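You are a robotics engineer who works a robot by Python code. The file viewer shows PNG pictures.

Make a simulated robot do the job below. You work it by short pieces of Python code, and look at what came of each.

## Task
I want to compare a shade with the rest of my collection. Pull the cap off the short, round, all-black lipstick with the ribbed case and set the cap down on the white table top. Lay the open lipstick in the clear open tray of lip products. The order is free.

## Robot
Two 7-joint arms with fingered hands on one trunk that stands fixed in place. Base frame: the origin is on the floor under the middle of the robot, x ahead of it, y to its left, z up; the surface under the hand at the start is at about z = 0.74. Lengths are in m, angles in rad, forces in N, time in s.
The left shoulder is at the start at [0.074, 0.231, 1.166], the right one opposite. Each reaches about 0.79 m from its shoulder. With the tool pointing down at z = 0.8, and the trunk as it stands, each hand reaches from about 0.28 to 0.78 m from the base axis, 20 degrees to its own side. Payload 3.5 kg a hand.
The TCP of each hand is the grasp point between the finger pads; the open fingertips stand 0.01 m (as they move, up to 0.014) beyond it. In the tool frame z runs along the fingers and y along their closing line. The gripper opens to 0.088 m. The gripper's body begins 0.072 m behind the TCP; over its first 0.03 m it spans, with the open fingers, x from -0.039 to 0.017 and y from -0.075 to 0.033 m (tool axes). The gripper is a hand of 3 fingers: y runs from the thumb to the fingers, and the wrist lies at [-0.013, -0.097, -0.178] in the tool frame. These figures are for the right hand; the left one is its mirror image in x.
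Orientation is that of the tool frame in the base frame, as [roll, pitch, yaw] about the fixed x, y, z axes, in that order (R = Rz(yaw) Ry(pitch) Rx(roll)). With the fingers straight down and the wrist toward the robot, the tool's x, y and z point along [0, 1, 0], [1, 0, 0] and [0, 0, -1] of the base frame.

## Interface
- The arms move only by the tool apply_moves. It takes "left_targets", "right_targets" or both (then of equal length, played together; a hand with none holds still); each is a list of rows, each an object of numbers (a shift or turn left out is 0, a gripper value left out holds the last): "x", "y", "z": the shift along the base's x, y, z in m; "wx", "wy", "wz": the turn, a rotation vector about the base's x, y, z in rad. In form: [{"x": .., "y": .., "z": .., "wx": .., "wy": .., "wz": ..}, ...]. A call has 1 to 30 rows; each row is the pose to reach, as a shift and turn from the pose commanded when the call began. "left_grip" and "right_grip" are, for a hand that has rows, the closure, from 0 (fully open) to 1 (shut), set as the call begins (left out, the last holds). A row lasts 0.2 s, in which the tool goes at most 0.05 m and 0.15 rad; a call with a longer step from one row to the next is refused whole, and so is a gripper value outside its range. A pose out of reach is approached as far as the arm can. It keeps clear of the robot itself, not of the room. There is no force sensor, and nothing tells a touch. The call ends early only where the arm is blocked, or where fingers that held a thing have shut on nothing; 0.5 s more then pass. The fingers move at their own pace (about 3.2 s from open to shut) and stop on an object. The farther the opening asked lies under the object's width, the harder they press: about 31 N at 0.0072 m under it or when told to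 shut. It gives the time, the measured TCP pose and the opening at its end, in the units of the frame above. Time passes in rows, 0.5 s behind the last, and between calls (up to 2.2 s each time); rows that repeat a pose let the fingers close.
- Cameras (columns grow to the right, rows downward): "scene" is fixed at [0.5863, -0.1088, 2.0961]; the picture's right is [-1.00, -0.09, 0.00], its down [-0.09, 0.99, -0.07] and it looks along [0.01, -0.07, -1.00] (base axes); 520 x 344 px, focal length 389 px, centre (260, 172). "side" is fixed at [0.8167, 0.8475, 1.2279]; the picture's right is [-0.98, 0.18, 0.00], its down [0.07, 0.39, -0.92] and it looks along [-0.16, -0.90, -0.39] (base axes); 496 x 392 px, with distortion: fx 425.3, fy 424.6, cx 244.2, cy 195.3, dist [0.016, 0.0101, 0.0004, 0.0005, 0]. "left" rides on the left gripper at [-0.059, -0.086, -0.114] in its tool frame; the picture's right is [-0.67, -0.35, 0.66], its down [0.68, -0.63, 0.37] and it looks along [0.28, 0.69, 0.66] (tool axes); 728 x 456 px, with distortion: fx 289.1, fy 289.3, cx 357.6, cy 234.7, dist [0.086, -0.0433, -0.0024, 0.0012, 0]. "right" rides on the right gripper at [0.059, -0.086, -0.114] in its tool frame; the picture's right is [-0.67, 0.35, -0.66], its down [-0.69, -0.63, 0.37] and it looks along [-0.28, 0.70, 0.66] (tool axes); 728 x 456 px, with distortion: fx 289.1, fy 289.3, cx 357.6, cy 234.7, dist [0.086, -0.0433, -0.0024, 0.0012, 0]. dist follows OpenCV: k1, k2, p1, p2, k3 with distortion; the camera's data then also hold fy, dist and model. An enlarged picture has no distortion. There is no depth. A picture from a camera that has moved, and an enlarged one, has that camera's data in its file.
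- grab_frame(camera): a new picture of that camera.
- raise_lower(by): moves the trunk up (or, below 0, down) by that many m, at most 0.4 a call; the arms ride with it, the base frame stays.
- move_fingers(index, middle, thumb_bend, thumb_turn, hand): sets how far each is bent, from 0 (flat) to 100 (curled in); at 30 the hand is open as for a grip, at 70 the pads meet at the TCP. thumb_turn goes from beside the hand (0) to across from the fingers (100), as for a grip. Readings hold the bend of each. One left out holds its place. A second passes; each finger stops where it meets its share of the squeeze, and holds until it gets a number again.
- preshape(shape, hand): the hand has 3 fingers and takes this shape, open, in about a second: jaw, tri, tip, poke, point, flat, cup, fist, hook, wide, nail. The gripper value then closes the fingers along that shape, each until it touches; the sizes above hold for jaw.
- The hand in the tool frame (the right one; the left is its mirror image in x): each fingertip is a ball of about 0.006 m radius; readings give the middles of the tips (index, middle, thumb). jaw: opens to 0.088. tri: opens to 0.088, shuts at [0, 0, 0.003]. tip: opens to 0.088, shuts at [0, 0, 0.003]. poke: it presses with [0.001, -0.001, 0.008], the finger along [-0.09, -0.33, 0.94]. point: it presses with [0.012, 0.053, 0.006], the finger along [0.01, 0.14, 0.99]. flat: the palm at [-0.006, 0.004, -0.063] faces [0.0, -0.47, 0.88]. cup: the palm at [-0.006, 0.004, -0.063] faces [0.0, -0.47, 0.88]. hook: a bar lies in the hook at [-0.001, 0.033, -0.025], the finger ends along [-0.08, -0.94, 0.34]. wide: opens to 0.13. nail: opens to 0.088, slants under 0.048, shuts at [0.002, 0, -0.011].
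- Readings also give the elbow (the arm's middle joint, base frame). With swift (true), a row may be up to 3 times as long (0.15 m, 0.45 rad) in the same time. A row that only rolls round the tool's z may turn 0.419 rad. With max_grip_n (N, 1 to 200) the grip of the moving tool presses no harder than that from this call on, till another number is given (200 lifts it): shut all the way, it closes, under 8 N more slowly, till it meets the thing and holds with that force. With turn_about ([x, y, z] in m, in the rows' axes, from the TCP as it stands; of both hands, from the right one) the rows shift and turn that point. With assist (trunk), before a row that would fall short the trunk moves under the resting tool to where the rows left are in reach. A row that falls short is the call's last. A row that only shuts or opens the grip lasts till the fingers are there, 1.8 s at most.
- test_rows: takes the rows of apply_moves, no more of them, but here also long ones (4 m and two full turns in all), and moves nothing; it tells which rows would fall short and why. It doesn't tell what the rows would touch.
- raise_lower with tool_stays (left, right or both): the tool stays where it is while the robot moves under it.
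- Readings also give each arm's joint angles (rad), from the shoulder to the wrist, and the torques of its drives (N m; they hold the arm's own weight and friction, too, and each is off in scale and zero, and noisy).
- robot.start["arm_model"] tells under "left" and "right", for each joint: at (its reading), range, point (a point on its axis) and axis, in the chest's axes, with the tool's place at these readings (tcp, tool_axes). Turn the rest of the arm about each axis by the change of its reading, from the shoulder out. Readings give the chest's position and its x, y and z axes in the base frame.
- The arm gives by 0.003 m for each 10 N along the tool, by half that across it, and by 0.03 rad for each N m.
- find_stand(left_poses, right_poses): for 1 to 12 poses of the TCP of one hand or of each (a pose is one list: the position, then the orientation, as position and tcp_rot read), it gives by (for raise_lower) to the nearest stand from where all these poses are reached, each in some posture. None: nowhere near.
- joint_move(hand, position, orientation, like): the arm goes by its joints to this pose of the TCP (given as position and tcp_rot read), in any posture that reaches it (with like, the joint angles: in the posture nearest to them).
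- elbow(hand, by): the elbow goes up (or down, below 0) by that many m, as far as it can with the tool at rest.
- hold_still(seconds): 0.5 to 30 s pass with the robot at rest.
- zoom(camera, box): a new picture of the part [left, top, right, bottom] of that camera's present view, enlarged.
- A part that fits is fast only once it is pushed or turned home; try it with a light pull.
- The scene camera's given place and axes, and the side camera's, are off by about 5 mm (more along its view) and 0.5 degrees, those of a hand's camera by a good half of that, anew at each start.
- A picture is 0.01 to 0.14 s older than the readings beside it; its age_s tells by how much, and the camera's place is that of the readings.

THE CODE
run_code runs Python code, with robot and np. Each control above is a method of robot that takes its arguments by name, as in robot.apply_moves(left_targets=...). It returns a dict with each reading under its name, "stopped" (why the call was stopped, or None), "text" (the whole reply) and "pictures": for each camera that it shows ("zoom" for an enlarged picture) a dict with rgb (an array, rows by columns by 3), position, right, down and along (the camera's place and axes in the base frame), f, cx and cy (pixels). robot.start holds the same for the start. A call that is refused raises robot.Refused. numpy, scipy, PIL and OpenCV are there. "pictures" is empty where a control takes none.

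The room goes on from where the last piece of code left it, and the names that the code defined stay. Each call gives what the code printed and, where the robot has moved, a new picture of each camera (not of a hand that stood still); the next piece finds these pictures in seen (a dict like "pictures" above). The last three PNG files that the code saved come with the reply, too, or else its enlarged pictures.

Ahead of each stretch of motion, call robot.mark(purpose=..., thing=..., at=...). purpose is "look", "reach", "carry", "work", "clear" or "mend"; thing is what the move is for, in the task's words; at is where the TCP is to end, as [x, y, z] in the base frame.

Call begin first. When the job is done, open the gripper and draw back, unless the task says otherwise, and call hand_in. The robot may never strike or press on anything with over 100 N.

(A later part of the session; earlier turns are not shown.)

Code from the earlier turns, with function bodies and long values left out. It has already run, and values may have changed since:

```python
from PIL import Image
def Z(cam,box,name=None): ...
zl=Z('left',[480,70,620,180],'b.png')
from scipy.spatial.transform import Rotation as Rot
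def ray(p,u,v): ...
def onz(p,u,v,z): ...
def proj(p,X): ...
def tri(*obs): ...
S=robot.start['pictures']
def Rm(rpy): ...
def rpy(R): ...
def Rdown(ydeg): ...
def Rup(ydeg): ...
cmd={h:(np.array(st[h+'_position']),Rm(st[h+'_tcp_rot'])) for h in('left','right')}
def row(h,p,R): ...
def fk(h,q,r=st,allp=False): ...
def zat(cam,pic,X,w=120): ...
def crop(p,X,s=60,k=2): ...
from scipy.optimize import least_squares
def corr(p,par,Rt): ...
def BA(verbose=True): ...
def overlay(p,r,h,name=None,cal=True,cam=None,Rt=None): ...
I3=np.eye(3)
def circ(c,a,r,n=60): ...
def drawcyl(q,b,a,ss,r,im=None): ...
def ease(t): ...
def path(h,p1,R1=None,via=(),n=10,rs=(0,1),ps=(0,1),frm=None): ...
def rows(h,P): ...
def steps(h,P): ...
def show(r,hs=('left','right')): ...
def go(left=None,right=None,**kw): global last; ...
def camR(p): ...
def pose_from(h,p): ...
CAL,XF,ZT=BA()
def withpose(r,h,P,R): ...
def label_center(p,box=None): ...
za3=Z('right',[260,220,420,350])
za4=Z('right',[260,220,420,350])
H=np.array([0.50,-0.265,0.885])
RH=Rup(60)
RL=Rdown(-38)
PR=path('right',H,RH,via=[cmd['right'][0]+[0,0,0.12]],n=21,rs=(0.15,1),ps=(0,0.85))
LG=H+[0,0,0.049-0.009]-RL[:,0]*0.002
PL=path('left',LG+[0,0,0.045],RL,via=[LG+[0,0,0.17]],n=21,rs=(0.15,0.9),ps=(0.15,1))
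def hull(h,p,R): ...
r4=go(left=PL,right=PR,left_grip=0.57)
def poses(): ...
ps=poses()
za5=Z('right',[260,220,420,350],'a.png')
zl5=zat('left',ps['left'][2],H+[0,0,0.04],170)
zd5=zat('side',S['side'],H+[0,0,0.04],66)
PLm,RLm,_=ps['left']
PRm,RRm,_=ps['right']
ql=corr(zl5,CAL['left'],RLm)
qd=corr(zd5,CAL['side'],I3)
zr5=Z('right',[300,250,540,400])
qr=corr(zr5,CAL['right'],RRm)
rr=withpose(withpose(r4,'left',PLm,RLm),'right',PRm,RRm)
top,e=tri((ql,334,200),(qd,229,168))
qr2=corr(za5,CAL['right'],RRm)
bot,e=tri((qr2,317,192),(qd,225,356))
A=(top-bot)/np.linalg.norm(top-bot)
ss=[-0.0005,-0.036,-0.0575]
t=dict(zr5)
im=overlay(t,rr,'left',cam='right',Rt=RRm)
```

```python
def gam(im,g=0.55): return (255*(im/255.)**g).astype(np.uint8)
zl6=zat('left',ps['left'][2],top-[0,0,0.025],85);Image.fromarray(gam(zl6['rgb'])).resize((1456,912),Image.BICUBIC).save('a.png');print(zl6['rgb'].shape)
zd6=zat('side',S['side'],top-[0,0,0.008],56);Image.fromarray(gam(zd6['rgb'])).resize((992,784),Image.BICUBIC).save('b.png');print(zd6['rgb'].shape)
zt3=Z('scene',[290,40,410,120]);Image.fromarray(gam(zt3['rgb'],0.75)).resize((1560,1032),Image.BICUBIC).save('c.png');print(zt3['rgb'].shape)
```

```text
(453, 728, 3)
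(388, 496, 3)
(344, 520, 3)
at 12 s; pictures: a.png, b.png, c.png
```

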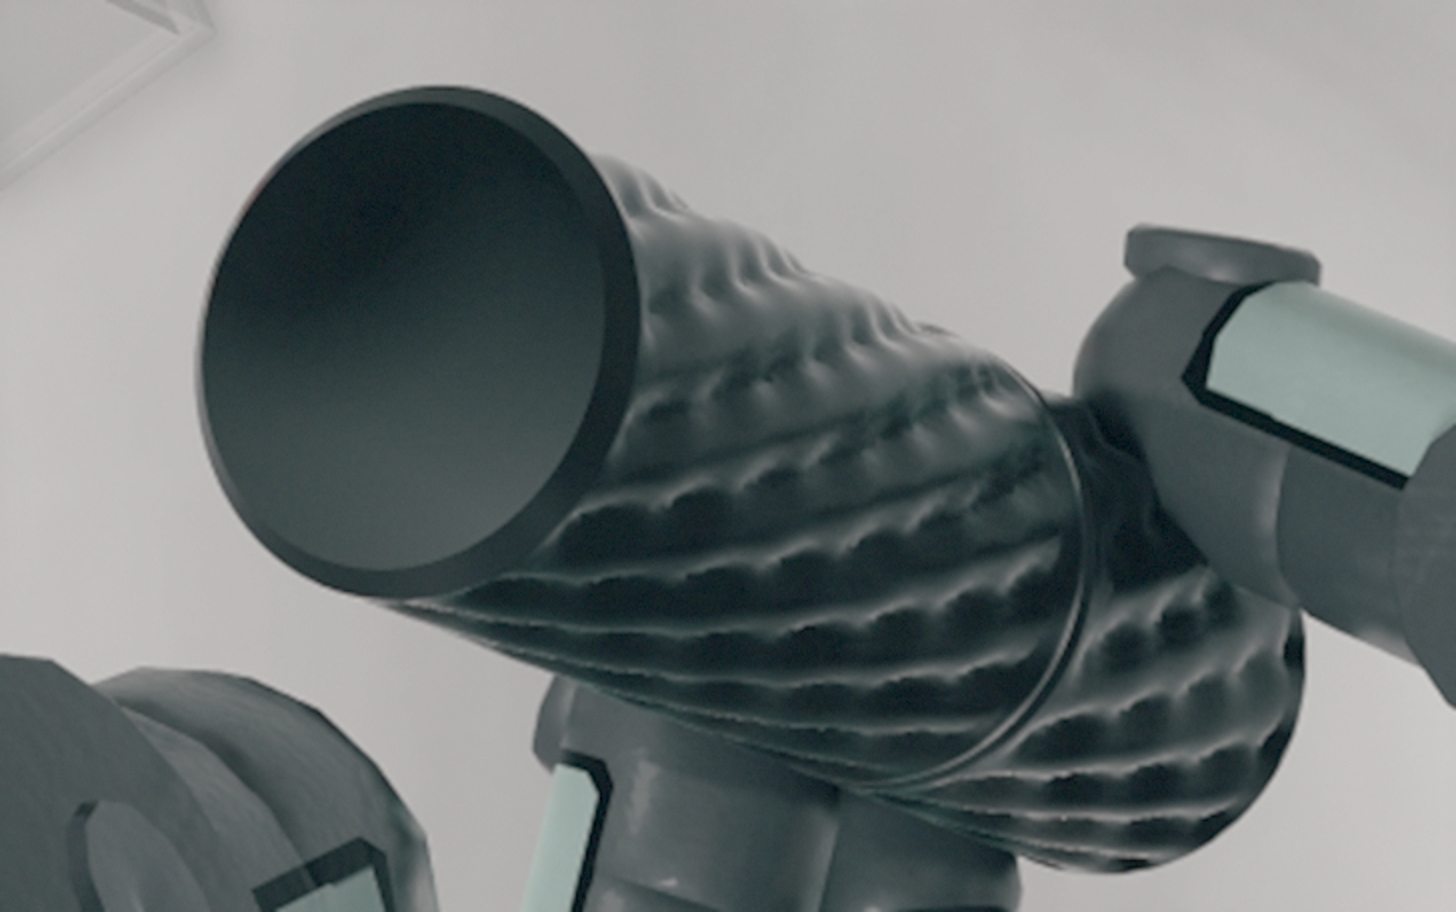

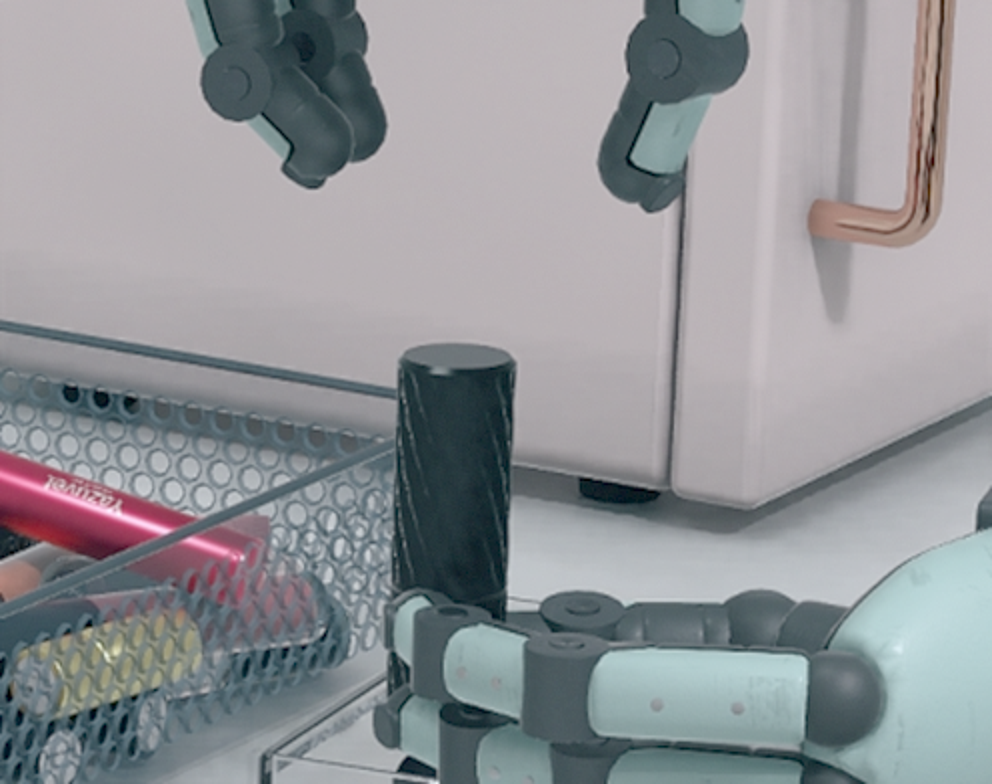

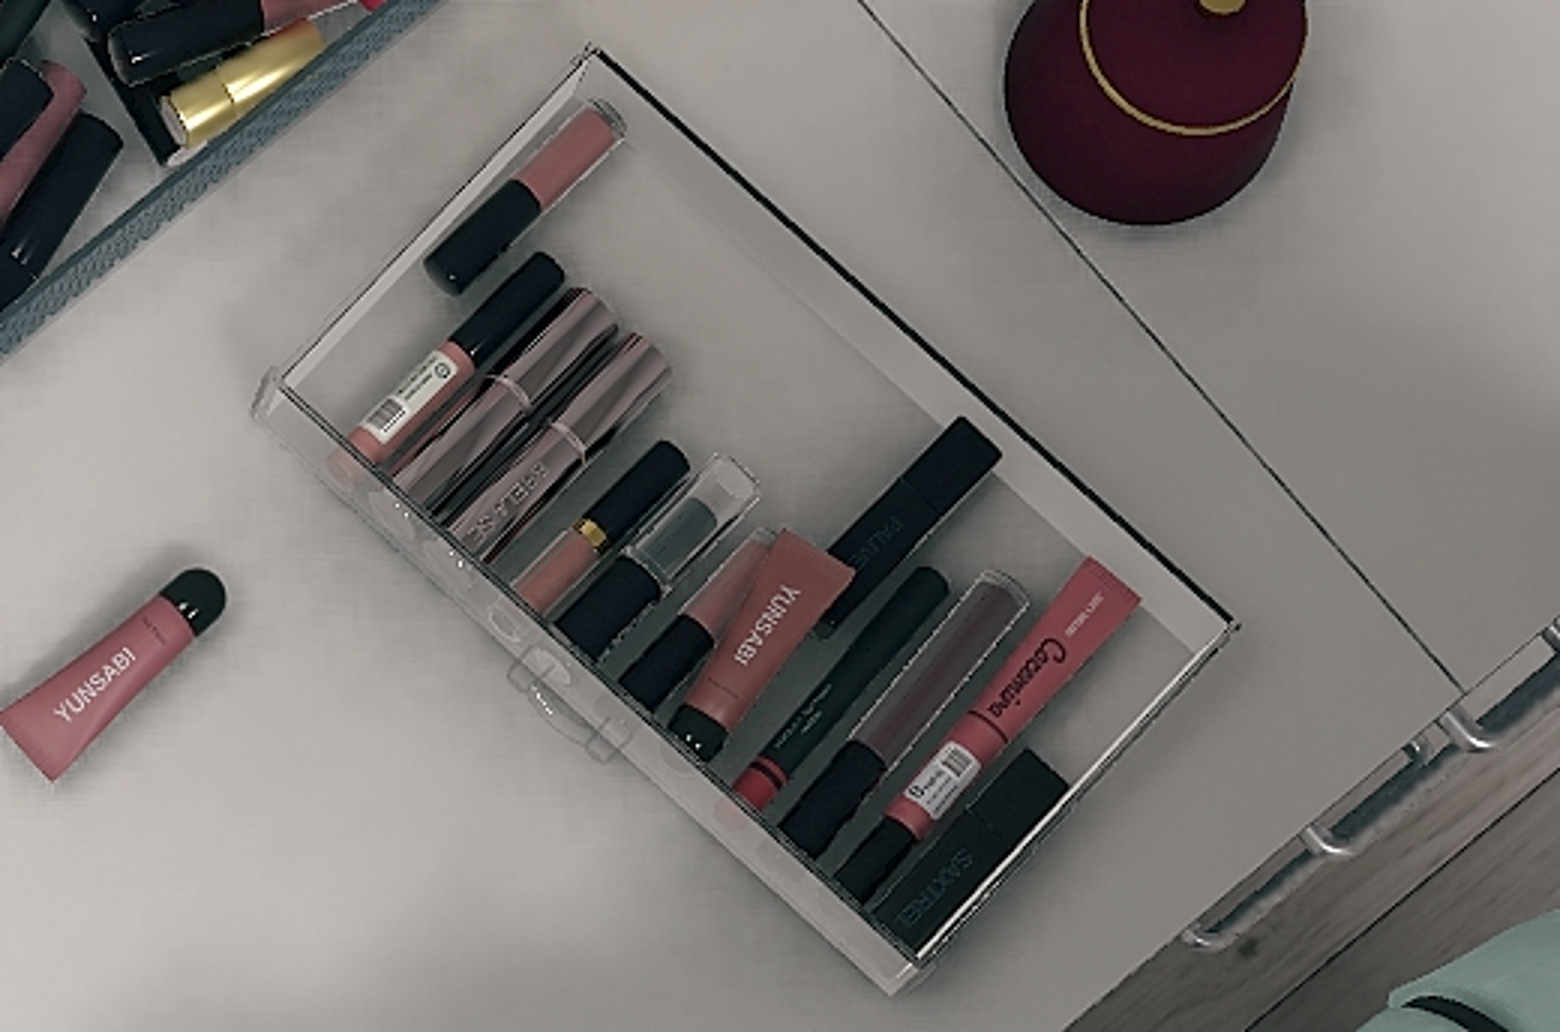

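```python
def sc(L,sx,sy): return [((u+.5)*sx-.5,(v+.5)*sy-.5) for u,v in L]
ql6=corr(zl6,CAL['left'],RLm);qd6=corr(zd6,CAL['side'],I3)
topc=sc([(420,103),(520,137),(590,235),(605,320),(590,420),(530,515),(450,560),(380,570),(300,548),(235,480),(205,370),(225,260),(290,165),(350,120)],.5,453/912)
seam=sc([(1010,370),(1060,430),(1085,520),(1078,620),(1030,710),(960,768),(890,785)],.5,453/912)
botc=sc([(1305,650),(1290,735),(1245,810),(1180,858),(1110,873)],.5,453/912)
sil=sc([(660,182),(850,285),(980,350),(470,645),(620,705),(800,778),(1000,850)],.5,453/912)
sils=sc([(398,380),(392,570),(515,380),(509,570)],.5,388/784)
tips_s=sc([(350,125),(317,141),(635,166)],.5,388/784)
off=np.mean([np.array(o)-proj(qd6,PLm+RLm@np.array(t)) for o,t in zip(tips_s,r4['left_fingertips'])],0);print('side off px',off,off*1.19/qd6['f'])
qd6['cx']+=off[0];qd6['cy']+=off[1]
def rcirc(q,uv,c,a):
    o,d=ray(q,*uv);X=o+d*((c-o)@a)/(d@a);return np.linalg.norm(X-c)
def rline(q,uv,c,a):
    o,d=ray(q,*uv);n=np.cross(d,a);return abs((c-o)@n)/np.linalg.norm(n)
def res(x):
    c=x[:3];a=np.array([x[3],x[4],1]);a/=np.linalg.norm(a);r,rt,s1,s2=x[5:9]
    e=[(rcirc(ql6,p,c,a)-rt)/1e-4 for p in topc]+[(rcirc(ql6,p,c-a*s1,a)-r+0.0002)/2e-4 for p in seam]+[(rcirc(ql6,p,c-a*s2,a)-r)/2e-4 for p in botc]
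    e+=[(rline(ql6,p,c,a)-r)/1e-4 for p in sil]+[(rline(qd6,p,c+[x[9],0,0],a)-r)/1.5e-4 for p in sils]
    e+=list((proj(qd6,c+[x[9],0,0])-sc([(457,356)],.5,388/784)[0])*1.19/qd6['f']/5e-4)
    e+=[(s1-0.0357)/7e-4,(s2-0.0572)/7e-4,x[9]/5e-4]
    return e
s=least_squares(res,np.r_[top,0,0,0.0092,0.0082,0.036,0.057,0],x_scale=1e-3)
top=s.x[:3];A=np.array([s.x[3],s.x[4],1]);A/=np.linalg.norm(A)
print(s.x,np.sqrt(np.mean(s.fun**2)))
print('top in left',RLm.T@(top-PLm),'axis',RLm.T@A,'\nin right',RRm.T@(top-PRm),RRm.T@(top-0.058*A-PRm),RRm.T@A)
```

```text
side off px [ 4.4065 -3.6027] [ 0.0014 -0.0012]
[ 0.5018 -0.2676  0.9356  0.0003 -0.0175  0.0093  0.0084  0.0365  0.0566 -0.0001] 0.8335703356995984
top in left [-0.0007  0.0039  0.0358] axis [-0.0176  0.0084 -0.9998] 
in right [-0.0469 -0.0036  0.0047] [ 0.0111 -0.0027  0.0044] [-0.9999 -0.0152  0.0051]
at 12 s; pictures: none, as the robot has not moved
```

```python
w=np.cross(-RLm[:,2],A);dR=Rot.from_rotvec(w).as_matrix();Rn=dR@RLm
T=top-0.013*A-Rn@np.array([0.0018,0.0003,0.003]);d=T-PLm;print(d,w)
robot.mark(purpose='reach',thing='cap of the ribbed black lipstick',at=[float(x) for x in T])
p0=cmd['left'][0]
r5=go(left=path('left',p0+d,dR@cmd['left'][1],via=[p0+d+A*0.03],n=6))
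ps=poses();PLm,RLm,_=ps['left'];PRm,RRm,_=ps['right']
rr=withpose(withpose(r5,'left',PLm,RLm),'right',PRm,RRm)
topx=PLm+RLm@np.array([0.0018,0.0003,-0.010])
zl7=zat('left',ps['left'][2],topx-[0,0,0.02],150);ql7=corr(zl7,CAL['left'],RLm)
t=dict(zl7);t['rgb']=gam(zl7['rgb'])
Image.fromarray(drawcyl(ql7,topx,-RLm[:,2],[-0.0008,-0.0365,-0.057],0.0093,overlay(t,rr,'left'))).resize((1456,906),Image.BICUBIC).save('a.png')
zd7=zat('side',S['side'],top-[0,0,0.015],56);Image.fromarray(gam(zd7['rgb'])).resize((992,776),Image.BICUBIC).save('b.png')
zr7=Z('right',[300,250,540,400]);Image.fromarray(gam(zr7['rgb'])).save('c.png')
```

```text
[ 0.0011 -0.0041 -0.0458] [ 0.019  -0.0042 -0.0001]
t 13.9 stopped None chest [0.0173, -0.0014, 1.1416]
left [ 0.4993 -0.2683  0.926 ] err [-0.0006  0.0024  0.0018] [0.0007 0.0035 0.0006] w 0.0384 [53.0, 53.0, 51.0, 100.0]
  tips [[-0.0047, 0.025, 0.0024], [0.0092, 0.0253, 0.0033], [0.0005, -0.0255, 0.0022]] 
  q [1.789, -0.136, -1.337, 0.838, -2.361, 1.183, -2.658] 
  tau [12.24, 4.16, 4.24, -0.28, -0.16, -0.3, 0.06] elbow [0.3291, 0.0702, 1.1365]
at 14 s; pictures: scene, left, side, a.png, b.png, c.png
```

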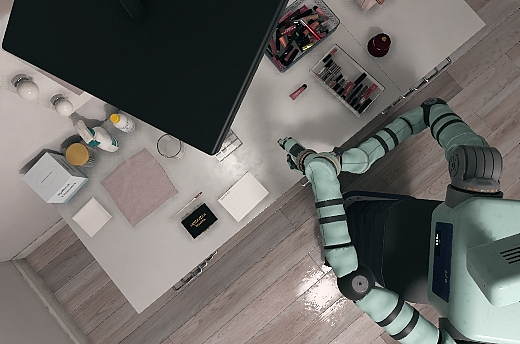

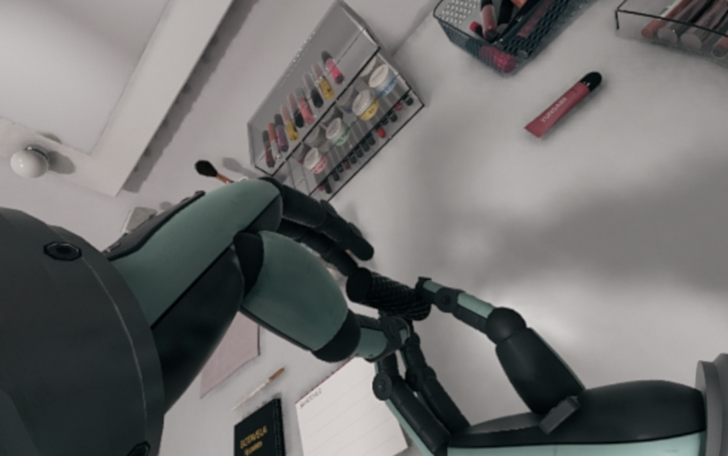

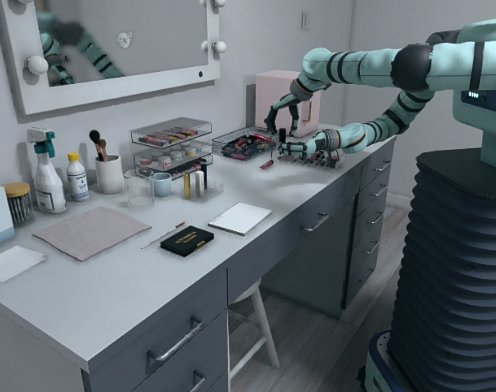

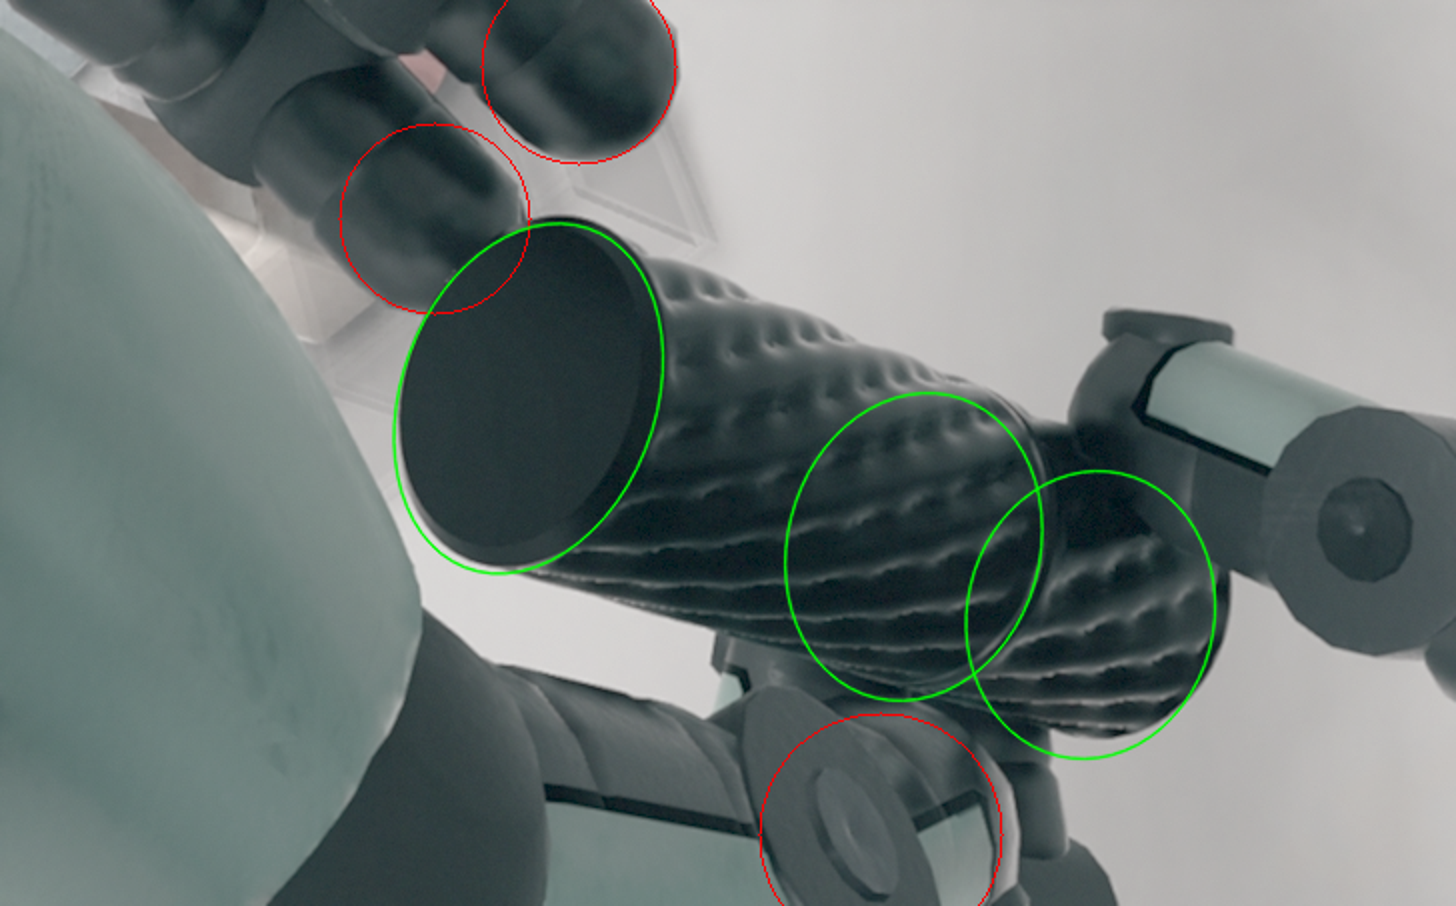

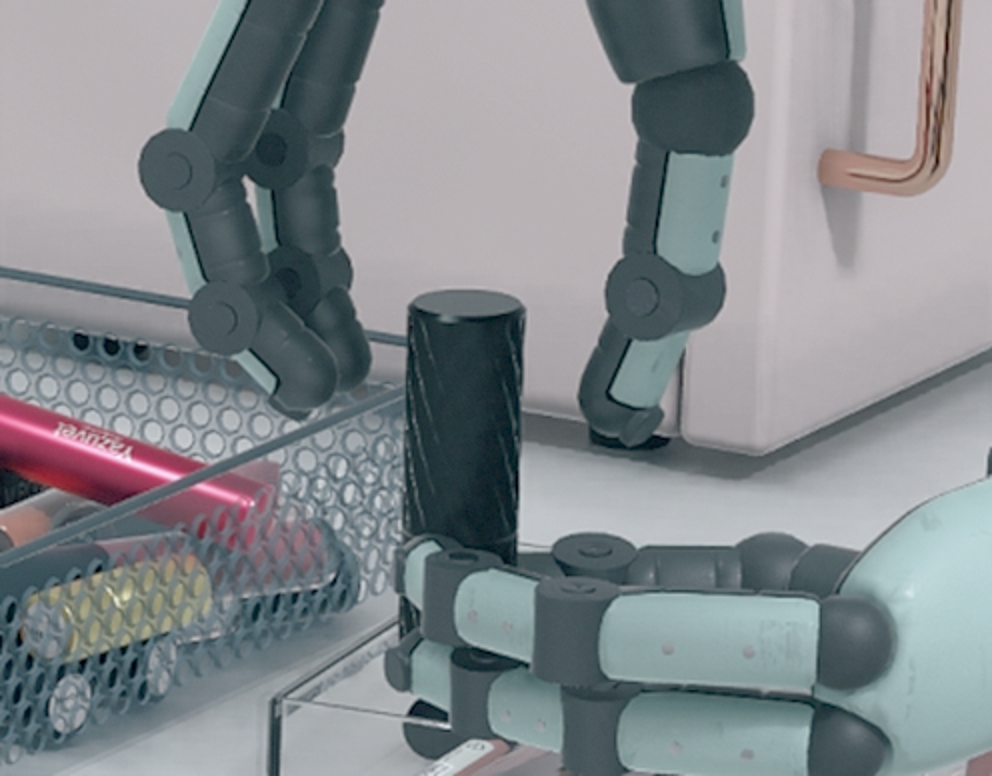

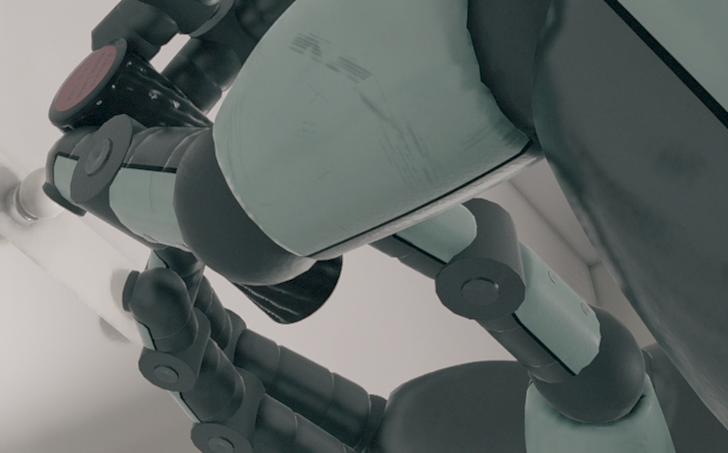

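```python
r6=go(left=[cmd['left']],left_grip=1.0,max_grip_n=16);show(r6,['right'])
def look3(c,wl=150):
    global ps,PLm,RLm,PRm,RRm,zl,zd_,zr
    ps=poses();PLm,RLm,_=ps['left'];PRm,RRm,_=ps['right']
    zl=zat('left',ps['left'][2],PLm+RLm@[0.0018,0.0003,0.01],wl);Image.fromarray(gam(zl['rgb'])).save('a.png')
    zd_=zat('side',S['side'],c,60);Image.fromarray(gam(zd_['rgb'])).resize((992,zd_['rgb'].shape[0]*2),Image.BICUBIC).save('b.png')
    zr=Z('right',[300,250,540,400]);Image.fromarray(gam(zr['rgb'])).save('c.png')
look3(top-[0,0,0.015])
```

```text
t 16.0 stopped None chest [0.0175, -0.0013, 1.1416]
left [ 0.4997 -0.2683  0.9262] err [-0.0002  0.0024  0.002 ] [0.0015 0.0028 0.0026] w 0.012 [67.0, 67.0, 63.0, 100.0]
  tips [[-0.0051, 0.0097, 0.0028], [0.0097, 0.0086, 0.003], [-0.0006, -0.0145, 0.0019]] 
  q [1.789, -0.136, -1.337, 0.838, -2.361, 1.182, -2.656] 
  tau [12.28, 4.12, 4.36, -0.37, -0.07, -0.06, 0.01] elbow [0.3291, 0.0702, 1.1365]
t 16.0 stopped None chest [0.0175, -0.0013, 1.1416]
right [ 0.4977 -0.2636  0.8876] err [-0.0023  0.0014  0.0026] [ 0.0018  0.0055 -0.0006] w 0.0108 [66.0, 65.0, 62.0, 100.0]
  tips [[0.007, 0.0097, 0.0043], [-0.0093, 0.0103, 0.0027], [0.0025, -0.0137, 0.0019]] 
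  q [0.066, 0.735, -0.456, 2.136, -0.661, -0.691, 0.019] 
  tau [3.85, 5.87, 3.38, 3.17, -0.38, -0.06, -0.03] elbow [0.0625, -0.4323, 0.9029]
at 16 s; pictures: scene, left, side, a.png, b.png, c.png
```

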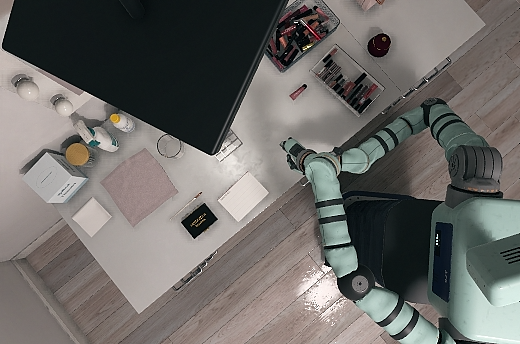

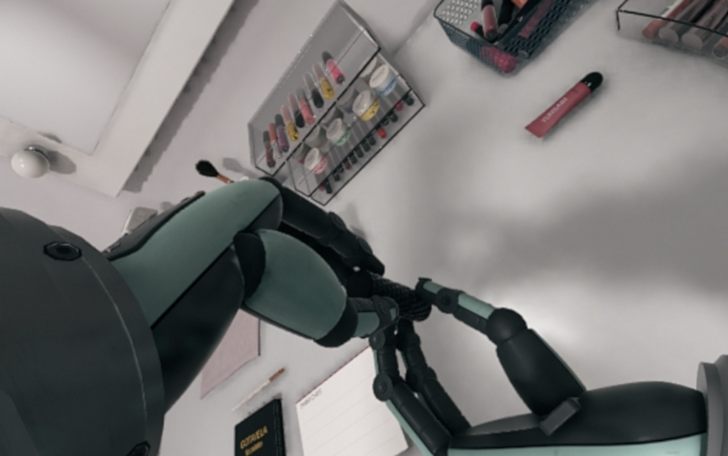

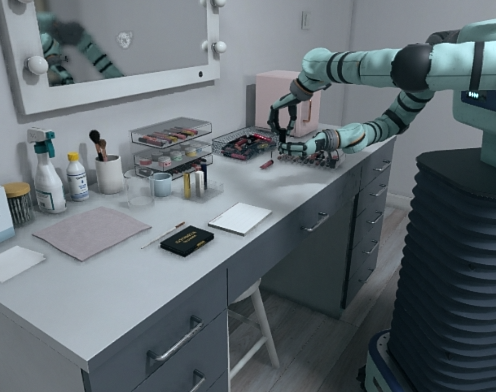

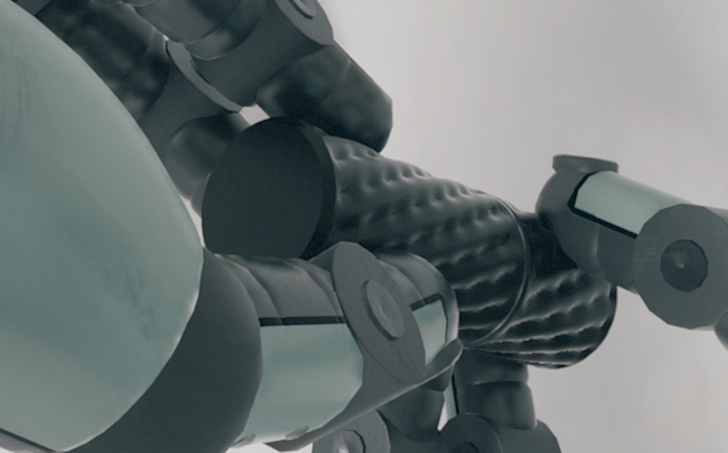

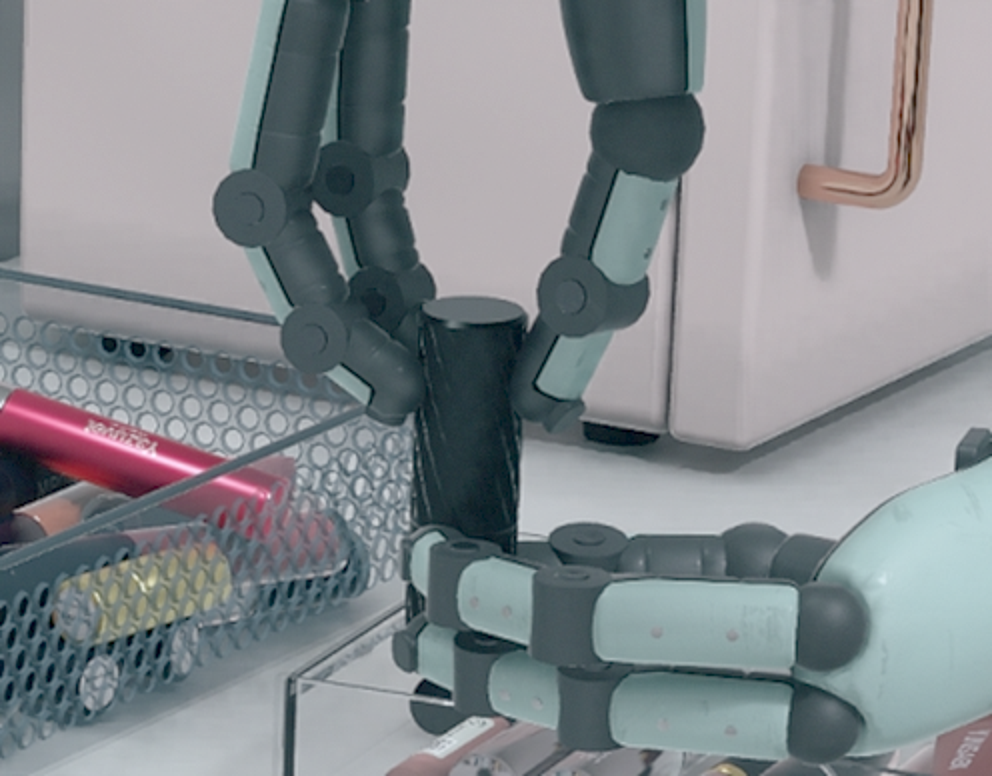

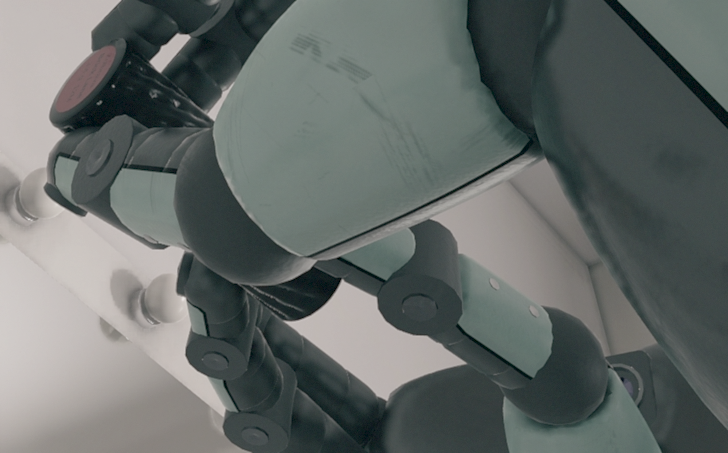

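```python
robot.mark(purpose='work',thing='cap of the ribbed black lipstick (pull it off)',at=[float(x) for x in PLm+A*0.05])
r7=go(left=path('left',cmd['left'][0]+A*0.013,n=5));show(r7,['right'])
look3(top-[0,0,0.010])
```

```text
t 17.3 stopped None chest [0.0184, -0.0027, 1.1405]
left [ 0.4984 -0.2699  0.9391] err [-0.0015  0.001   0.0019] [0.0015 0.0028 0.0026] w 0.0092 [67.0, 67.0, 63.0, 100.0]
  tips [[-0.006, 0.0091, 0.0046], [0.0087, 0.0095, 0.0033], [0.0011, -0.0136, 0.0023]] 
  q [1.85, -0.12, -1.386, 0.848, -2.272, 1.166, -2.637] 
  tau [12.7, 4.4, 4.69, -0.7, -0.05, -0.2, 0.08] elbow [0.3297, 0.0686, 1.1477]
t 17.3 stopped None chest [0.0184, -0.0027, 1.1405]
right [ 0.4978 -0.2638  0.8875] err [-0.0022  0.0012  0.0025] [ 0.0018  0.0055 -0.0006] w 0.0108 [66.0, 66.0, 62.0, 100.0]
  tips [[0.0051, 0.0095, 0.0033], [-0.0093, 0.0103, 0.0027], [0.001, -0.0152, 0.002]] 
  q [0.066, 0.737, -0.454, 2.14, -0.656, -0.693, 0.017] 
  tau [3.61, 5.65, 3.09, 3.28, -0.35, 0.09, -0.02] elbow [0.0667, -0.4293, 0.9041]
at 17 s; pictures: scene, left, side, a.png, b.png, c.png
```

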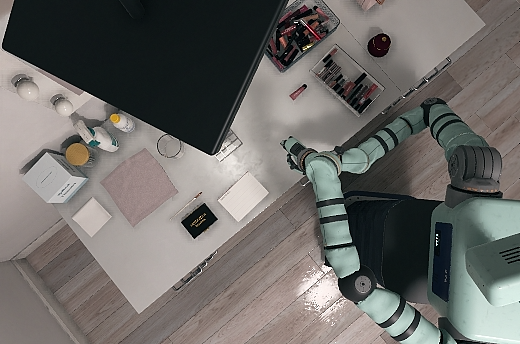

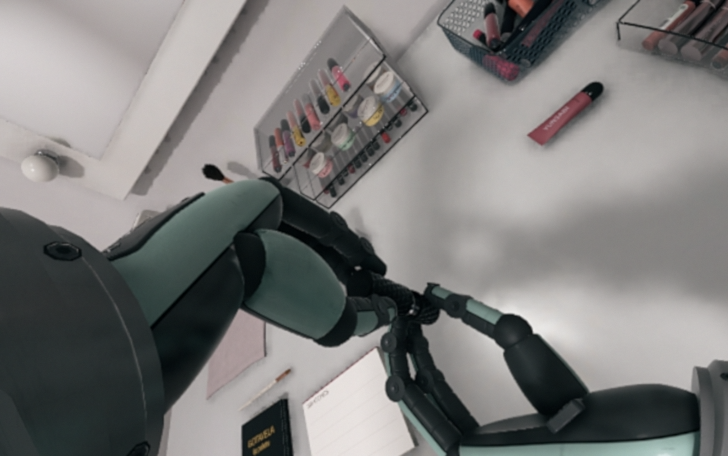

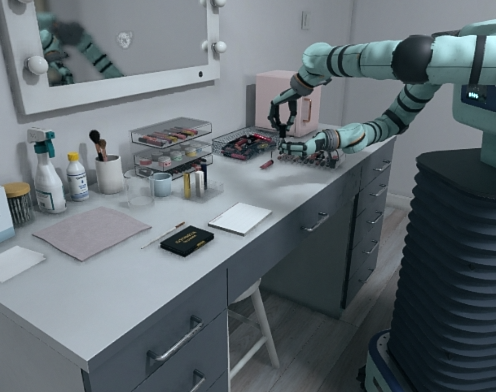

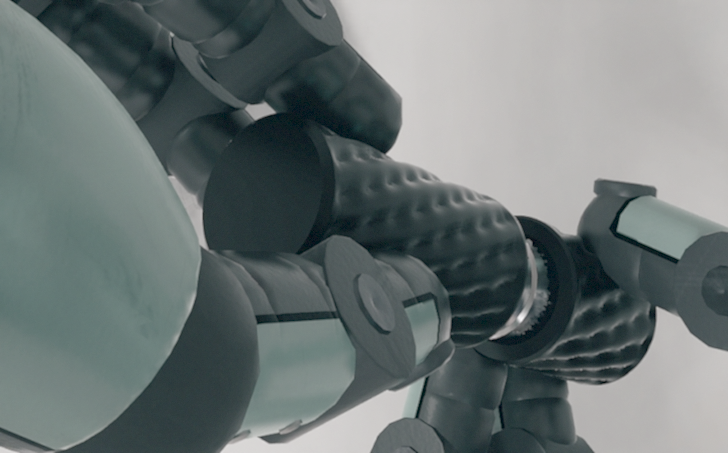

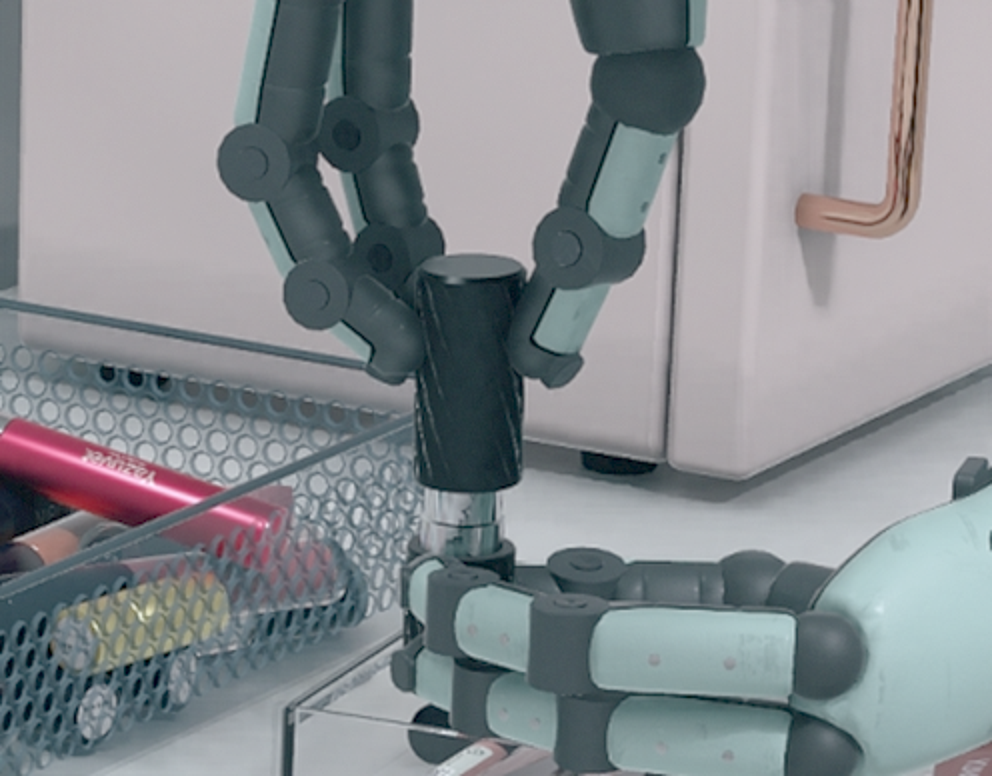

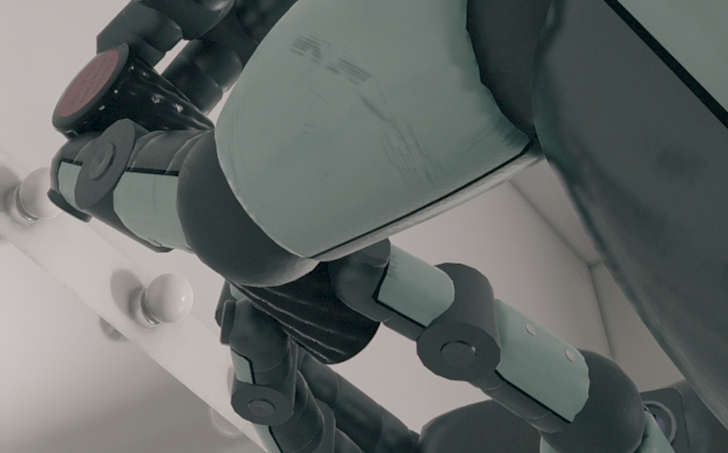

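```python
A2=np.array([-0.005,-0.010,1.0])
r8=go(left=path('left',cmd['left'][0]+A2*0.040,n=6));show(r8,['right'])
look3(top+[0,0,0.005])
zd8=zat('side',S['side'],top+[0,0,0.002],70);Image.fromarray(gam(zd8['rgb'])).resize((992,zd8['rgb'].shape[0]*2),Image.BICUBIC).save('b.png')
zr8=Z('right',[290,240,560,456]);Image.fromarray(gam(zr8['rgb'])).resize((1456,zr8['rgb'].shape[0]*2),Image.BICUBIC).save('c.png')
zl8=zl;Image.fromarray(gam(zl8['rgb'])).resize((1456,zl8['rgb'].shape[0]*2),Image.BICUBIC).save('a.png')
```

```text
t 18.9 stopped None chest [0.0165, -0.0023, 1.1432]
left [ 0.4976 -0.2703  0.9798] err [-0.0021  0.001   0.0026] [0.0009 0.0021 0.0026] w 0.0104 [68.0, 67.0, 62.0, 100.0]
  tips [[-0.007, 0.009, 0.0024], [0.0087, 0.0095, 0.0033], [0.0, -0.0142, 0.0022]] 
  q [1.922, -0.093, -1.353, 0.859, -2.229, 1.22, -2.679] 
  tau [12.77, 5.29, 4.76, -1.42, -0.07, -0.2, -0.01] elbow [0.3279, 0.0692, 1.1775]
t 18.9 stopped None chest [0.0165, -0.0023, 1.1432]
right [ 0.4977 -0.2637  0.8875] err [-0.0023  0.0013  0.0025] [ 0.0018  0.0055 -0.0006] w 0.0108 [66.0, 66.0, 62.0, 100.0]
  tips [[0.0051, 0.0095, 0.0033], [-0.0093, 0.0103, 0.0027], [0.001, -0.0152, 0.002]] 
  q [0.066, 0.733, -0.456, 2.135, -0.665, -0.689, 0.021] 
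  tau [4.25, 5.65, 3.09, 3.43, -0.28, 0.01, -0.05] elbow [0.0646, -0.4345, 0.9041]
at 19 s; pictures: scene, left, side, b.png, c.png, a.png
```

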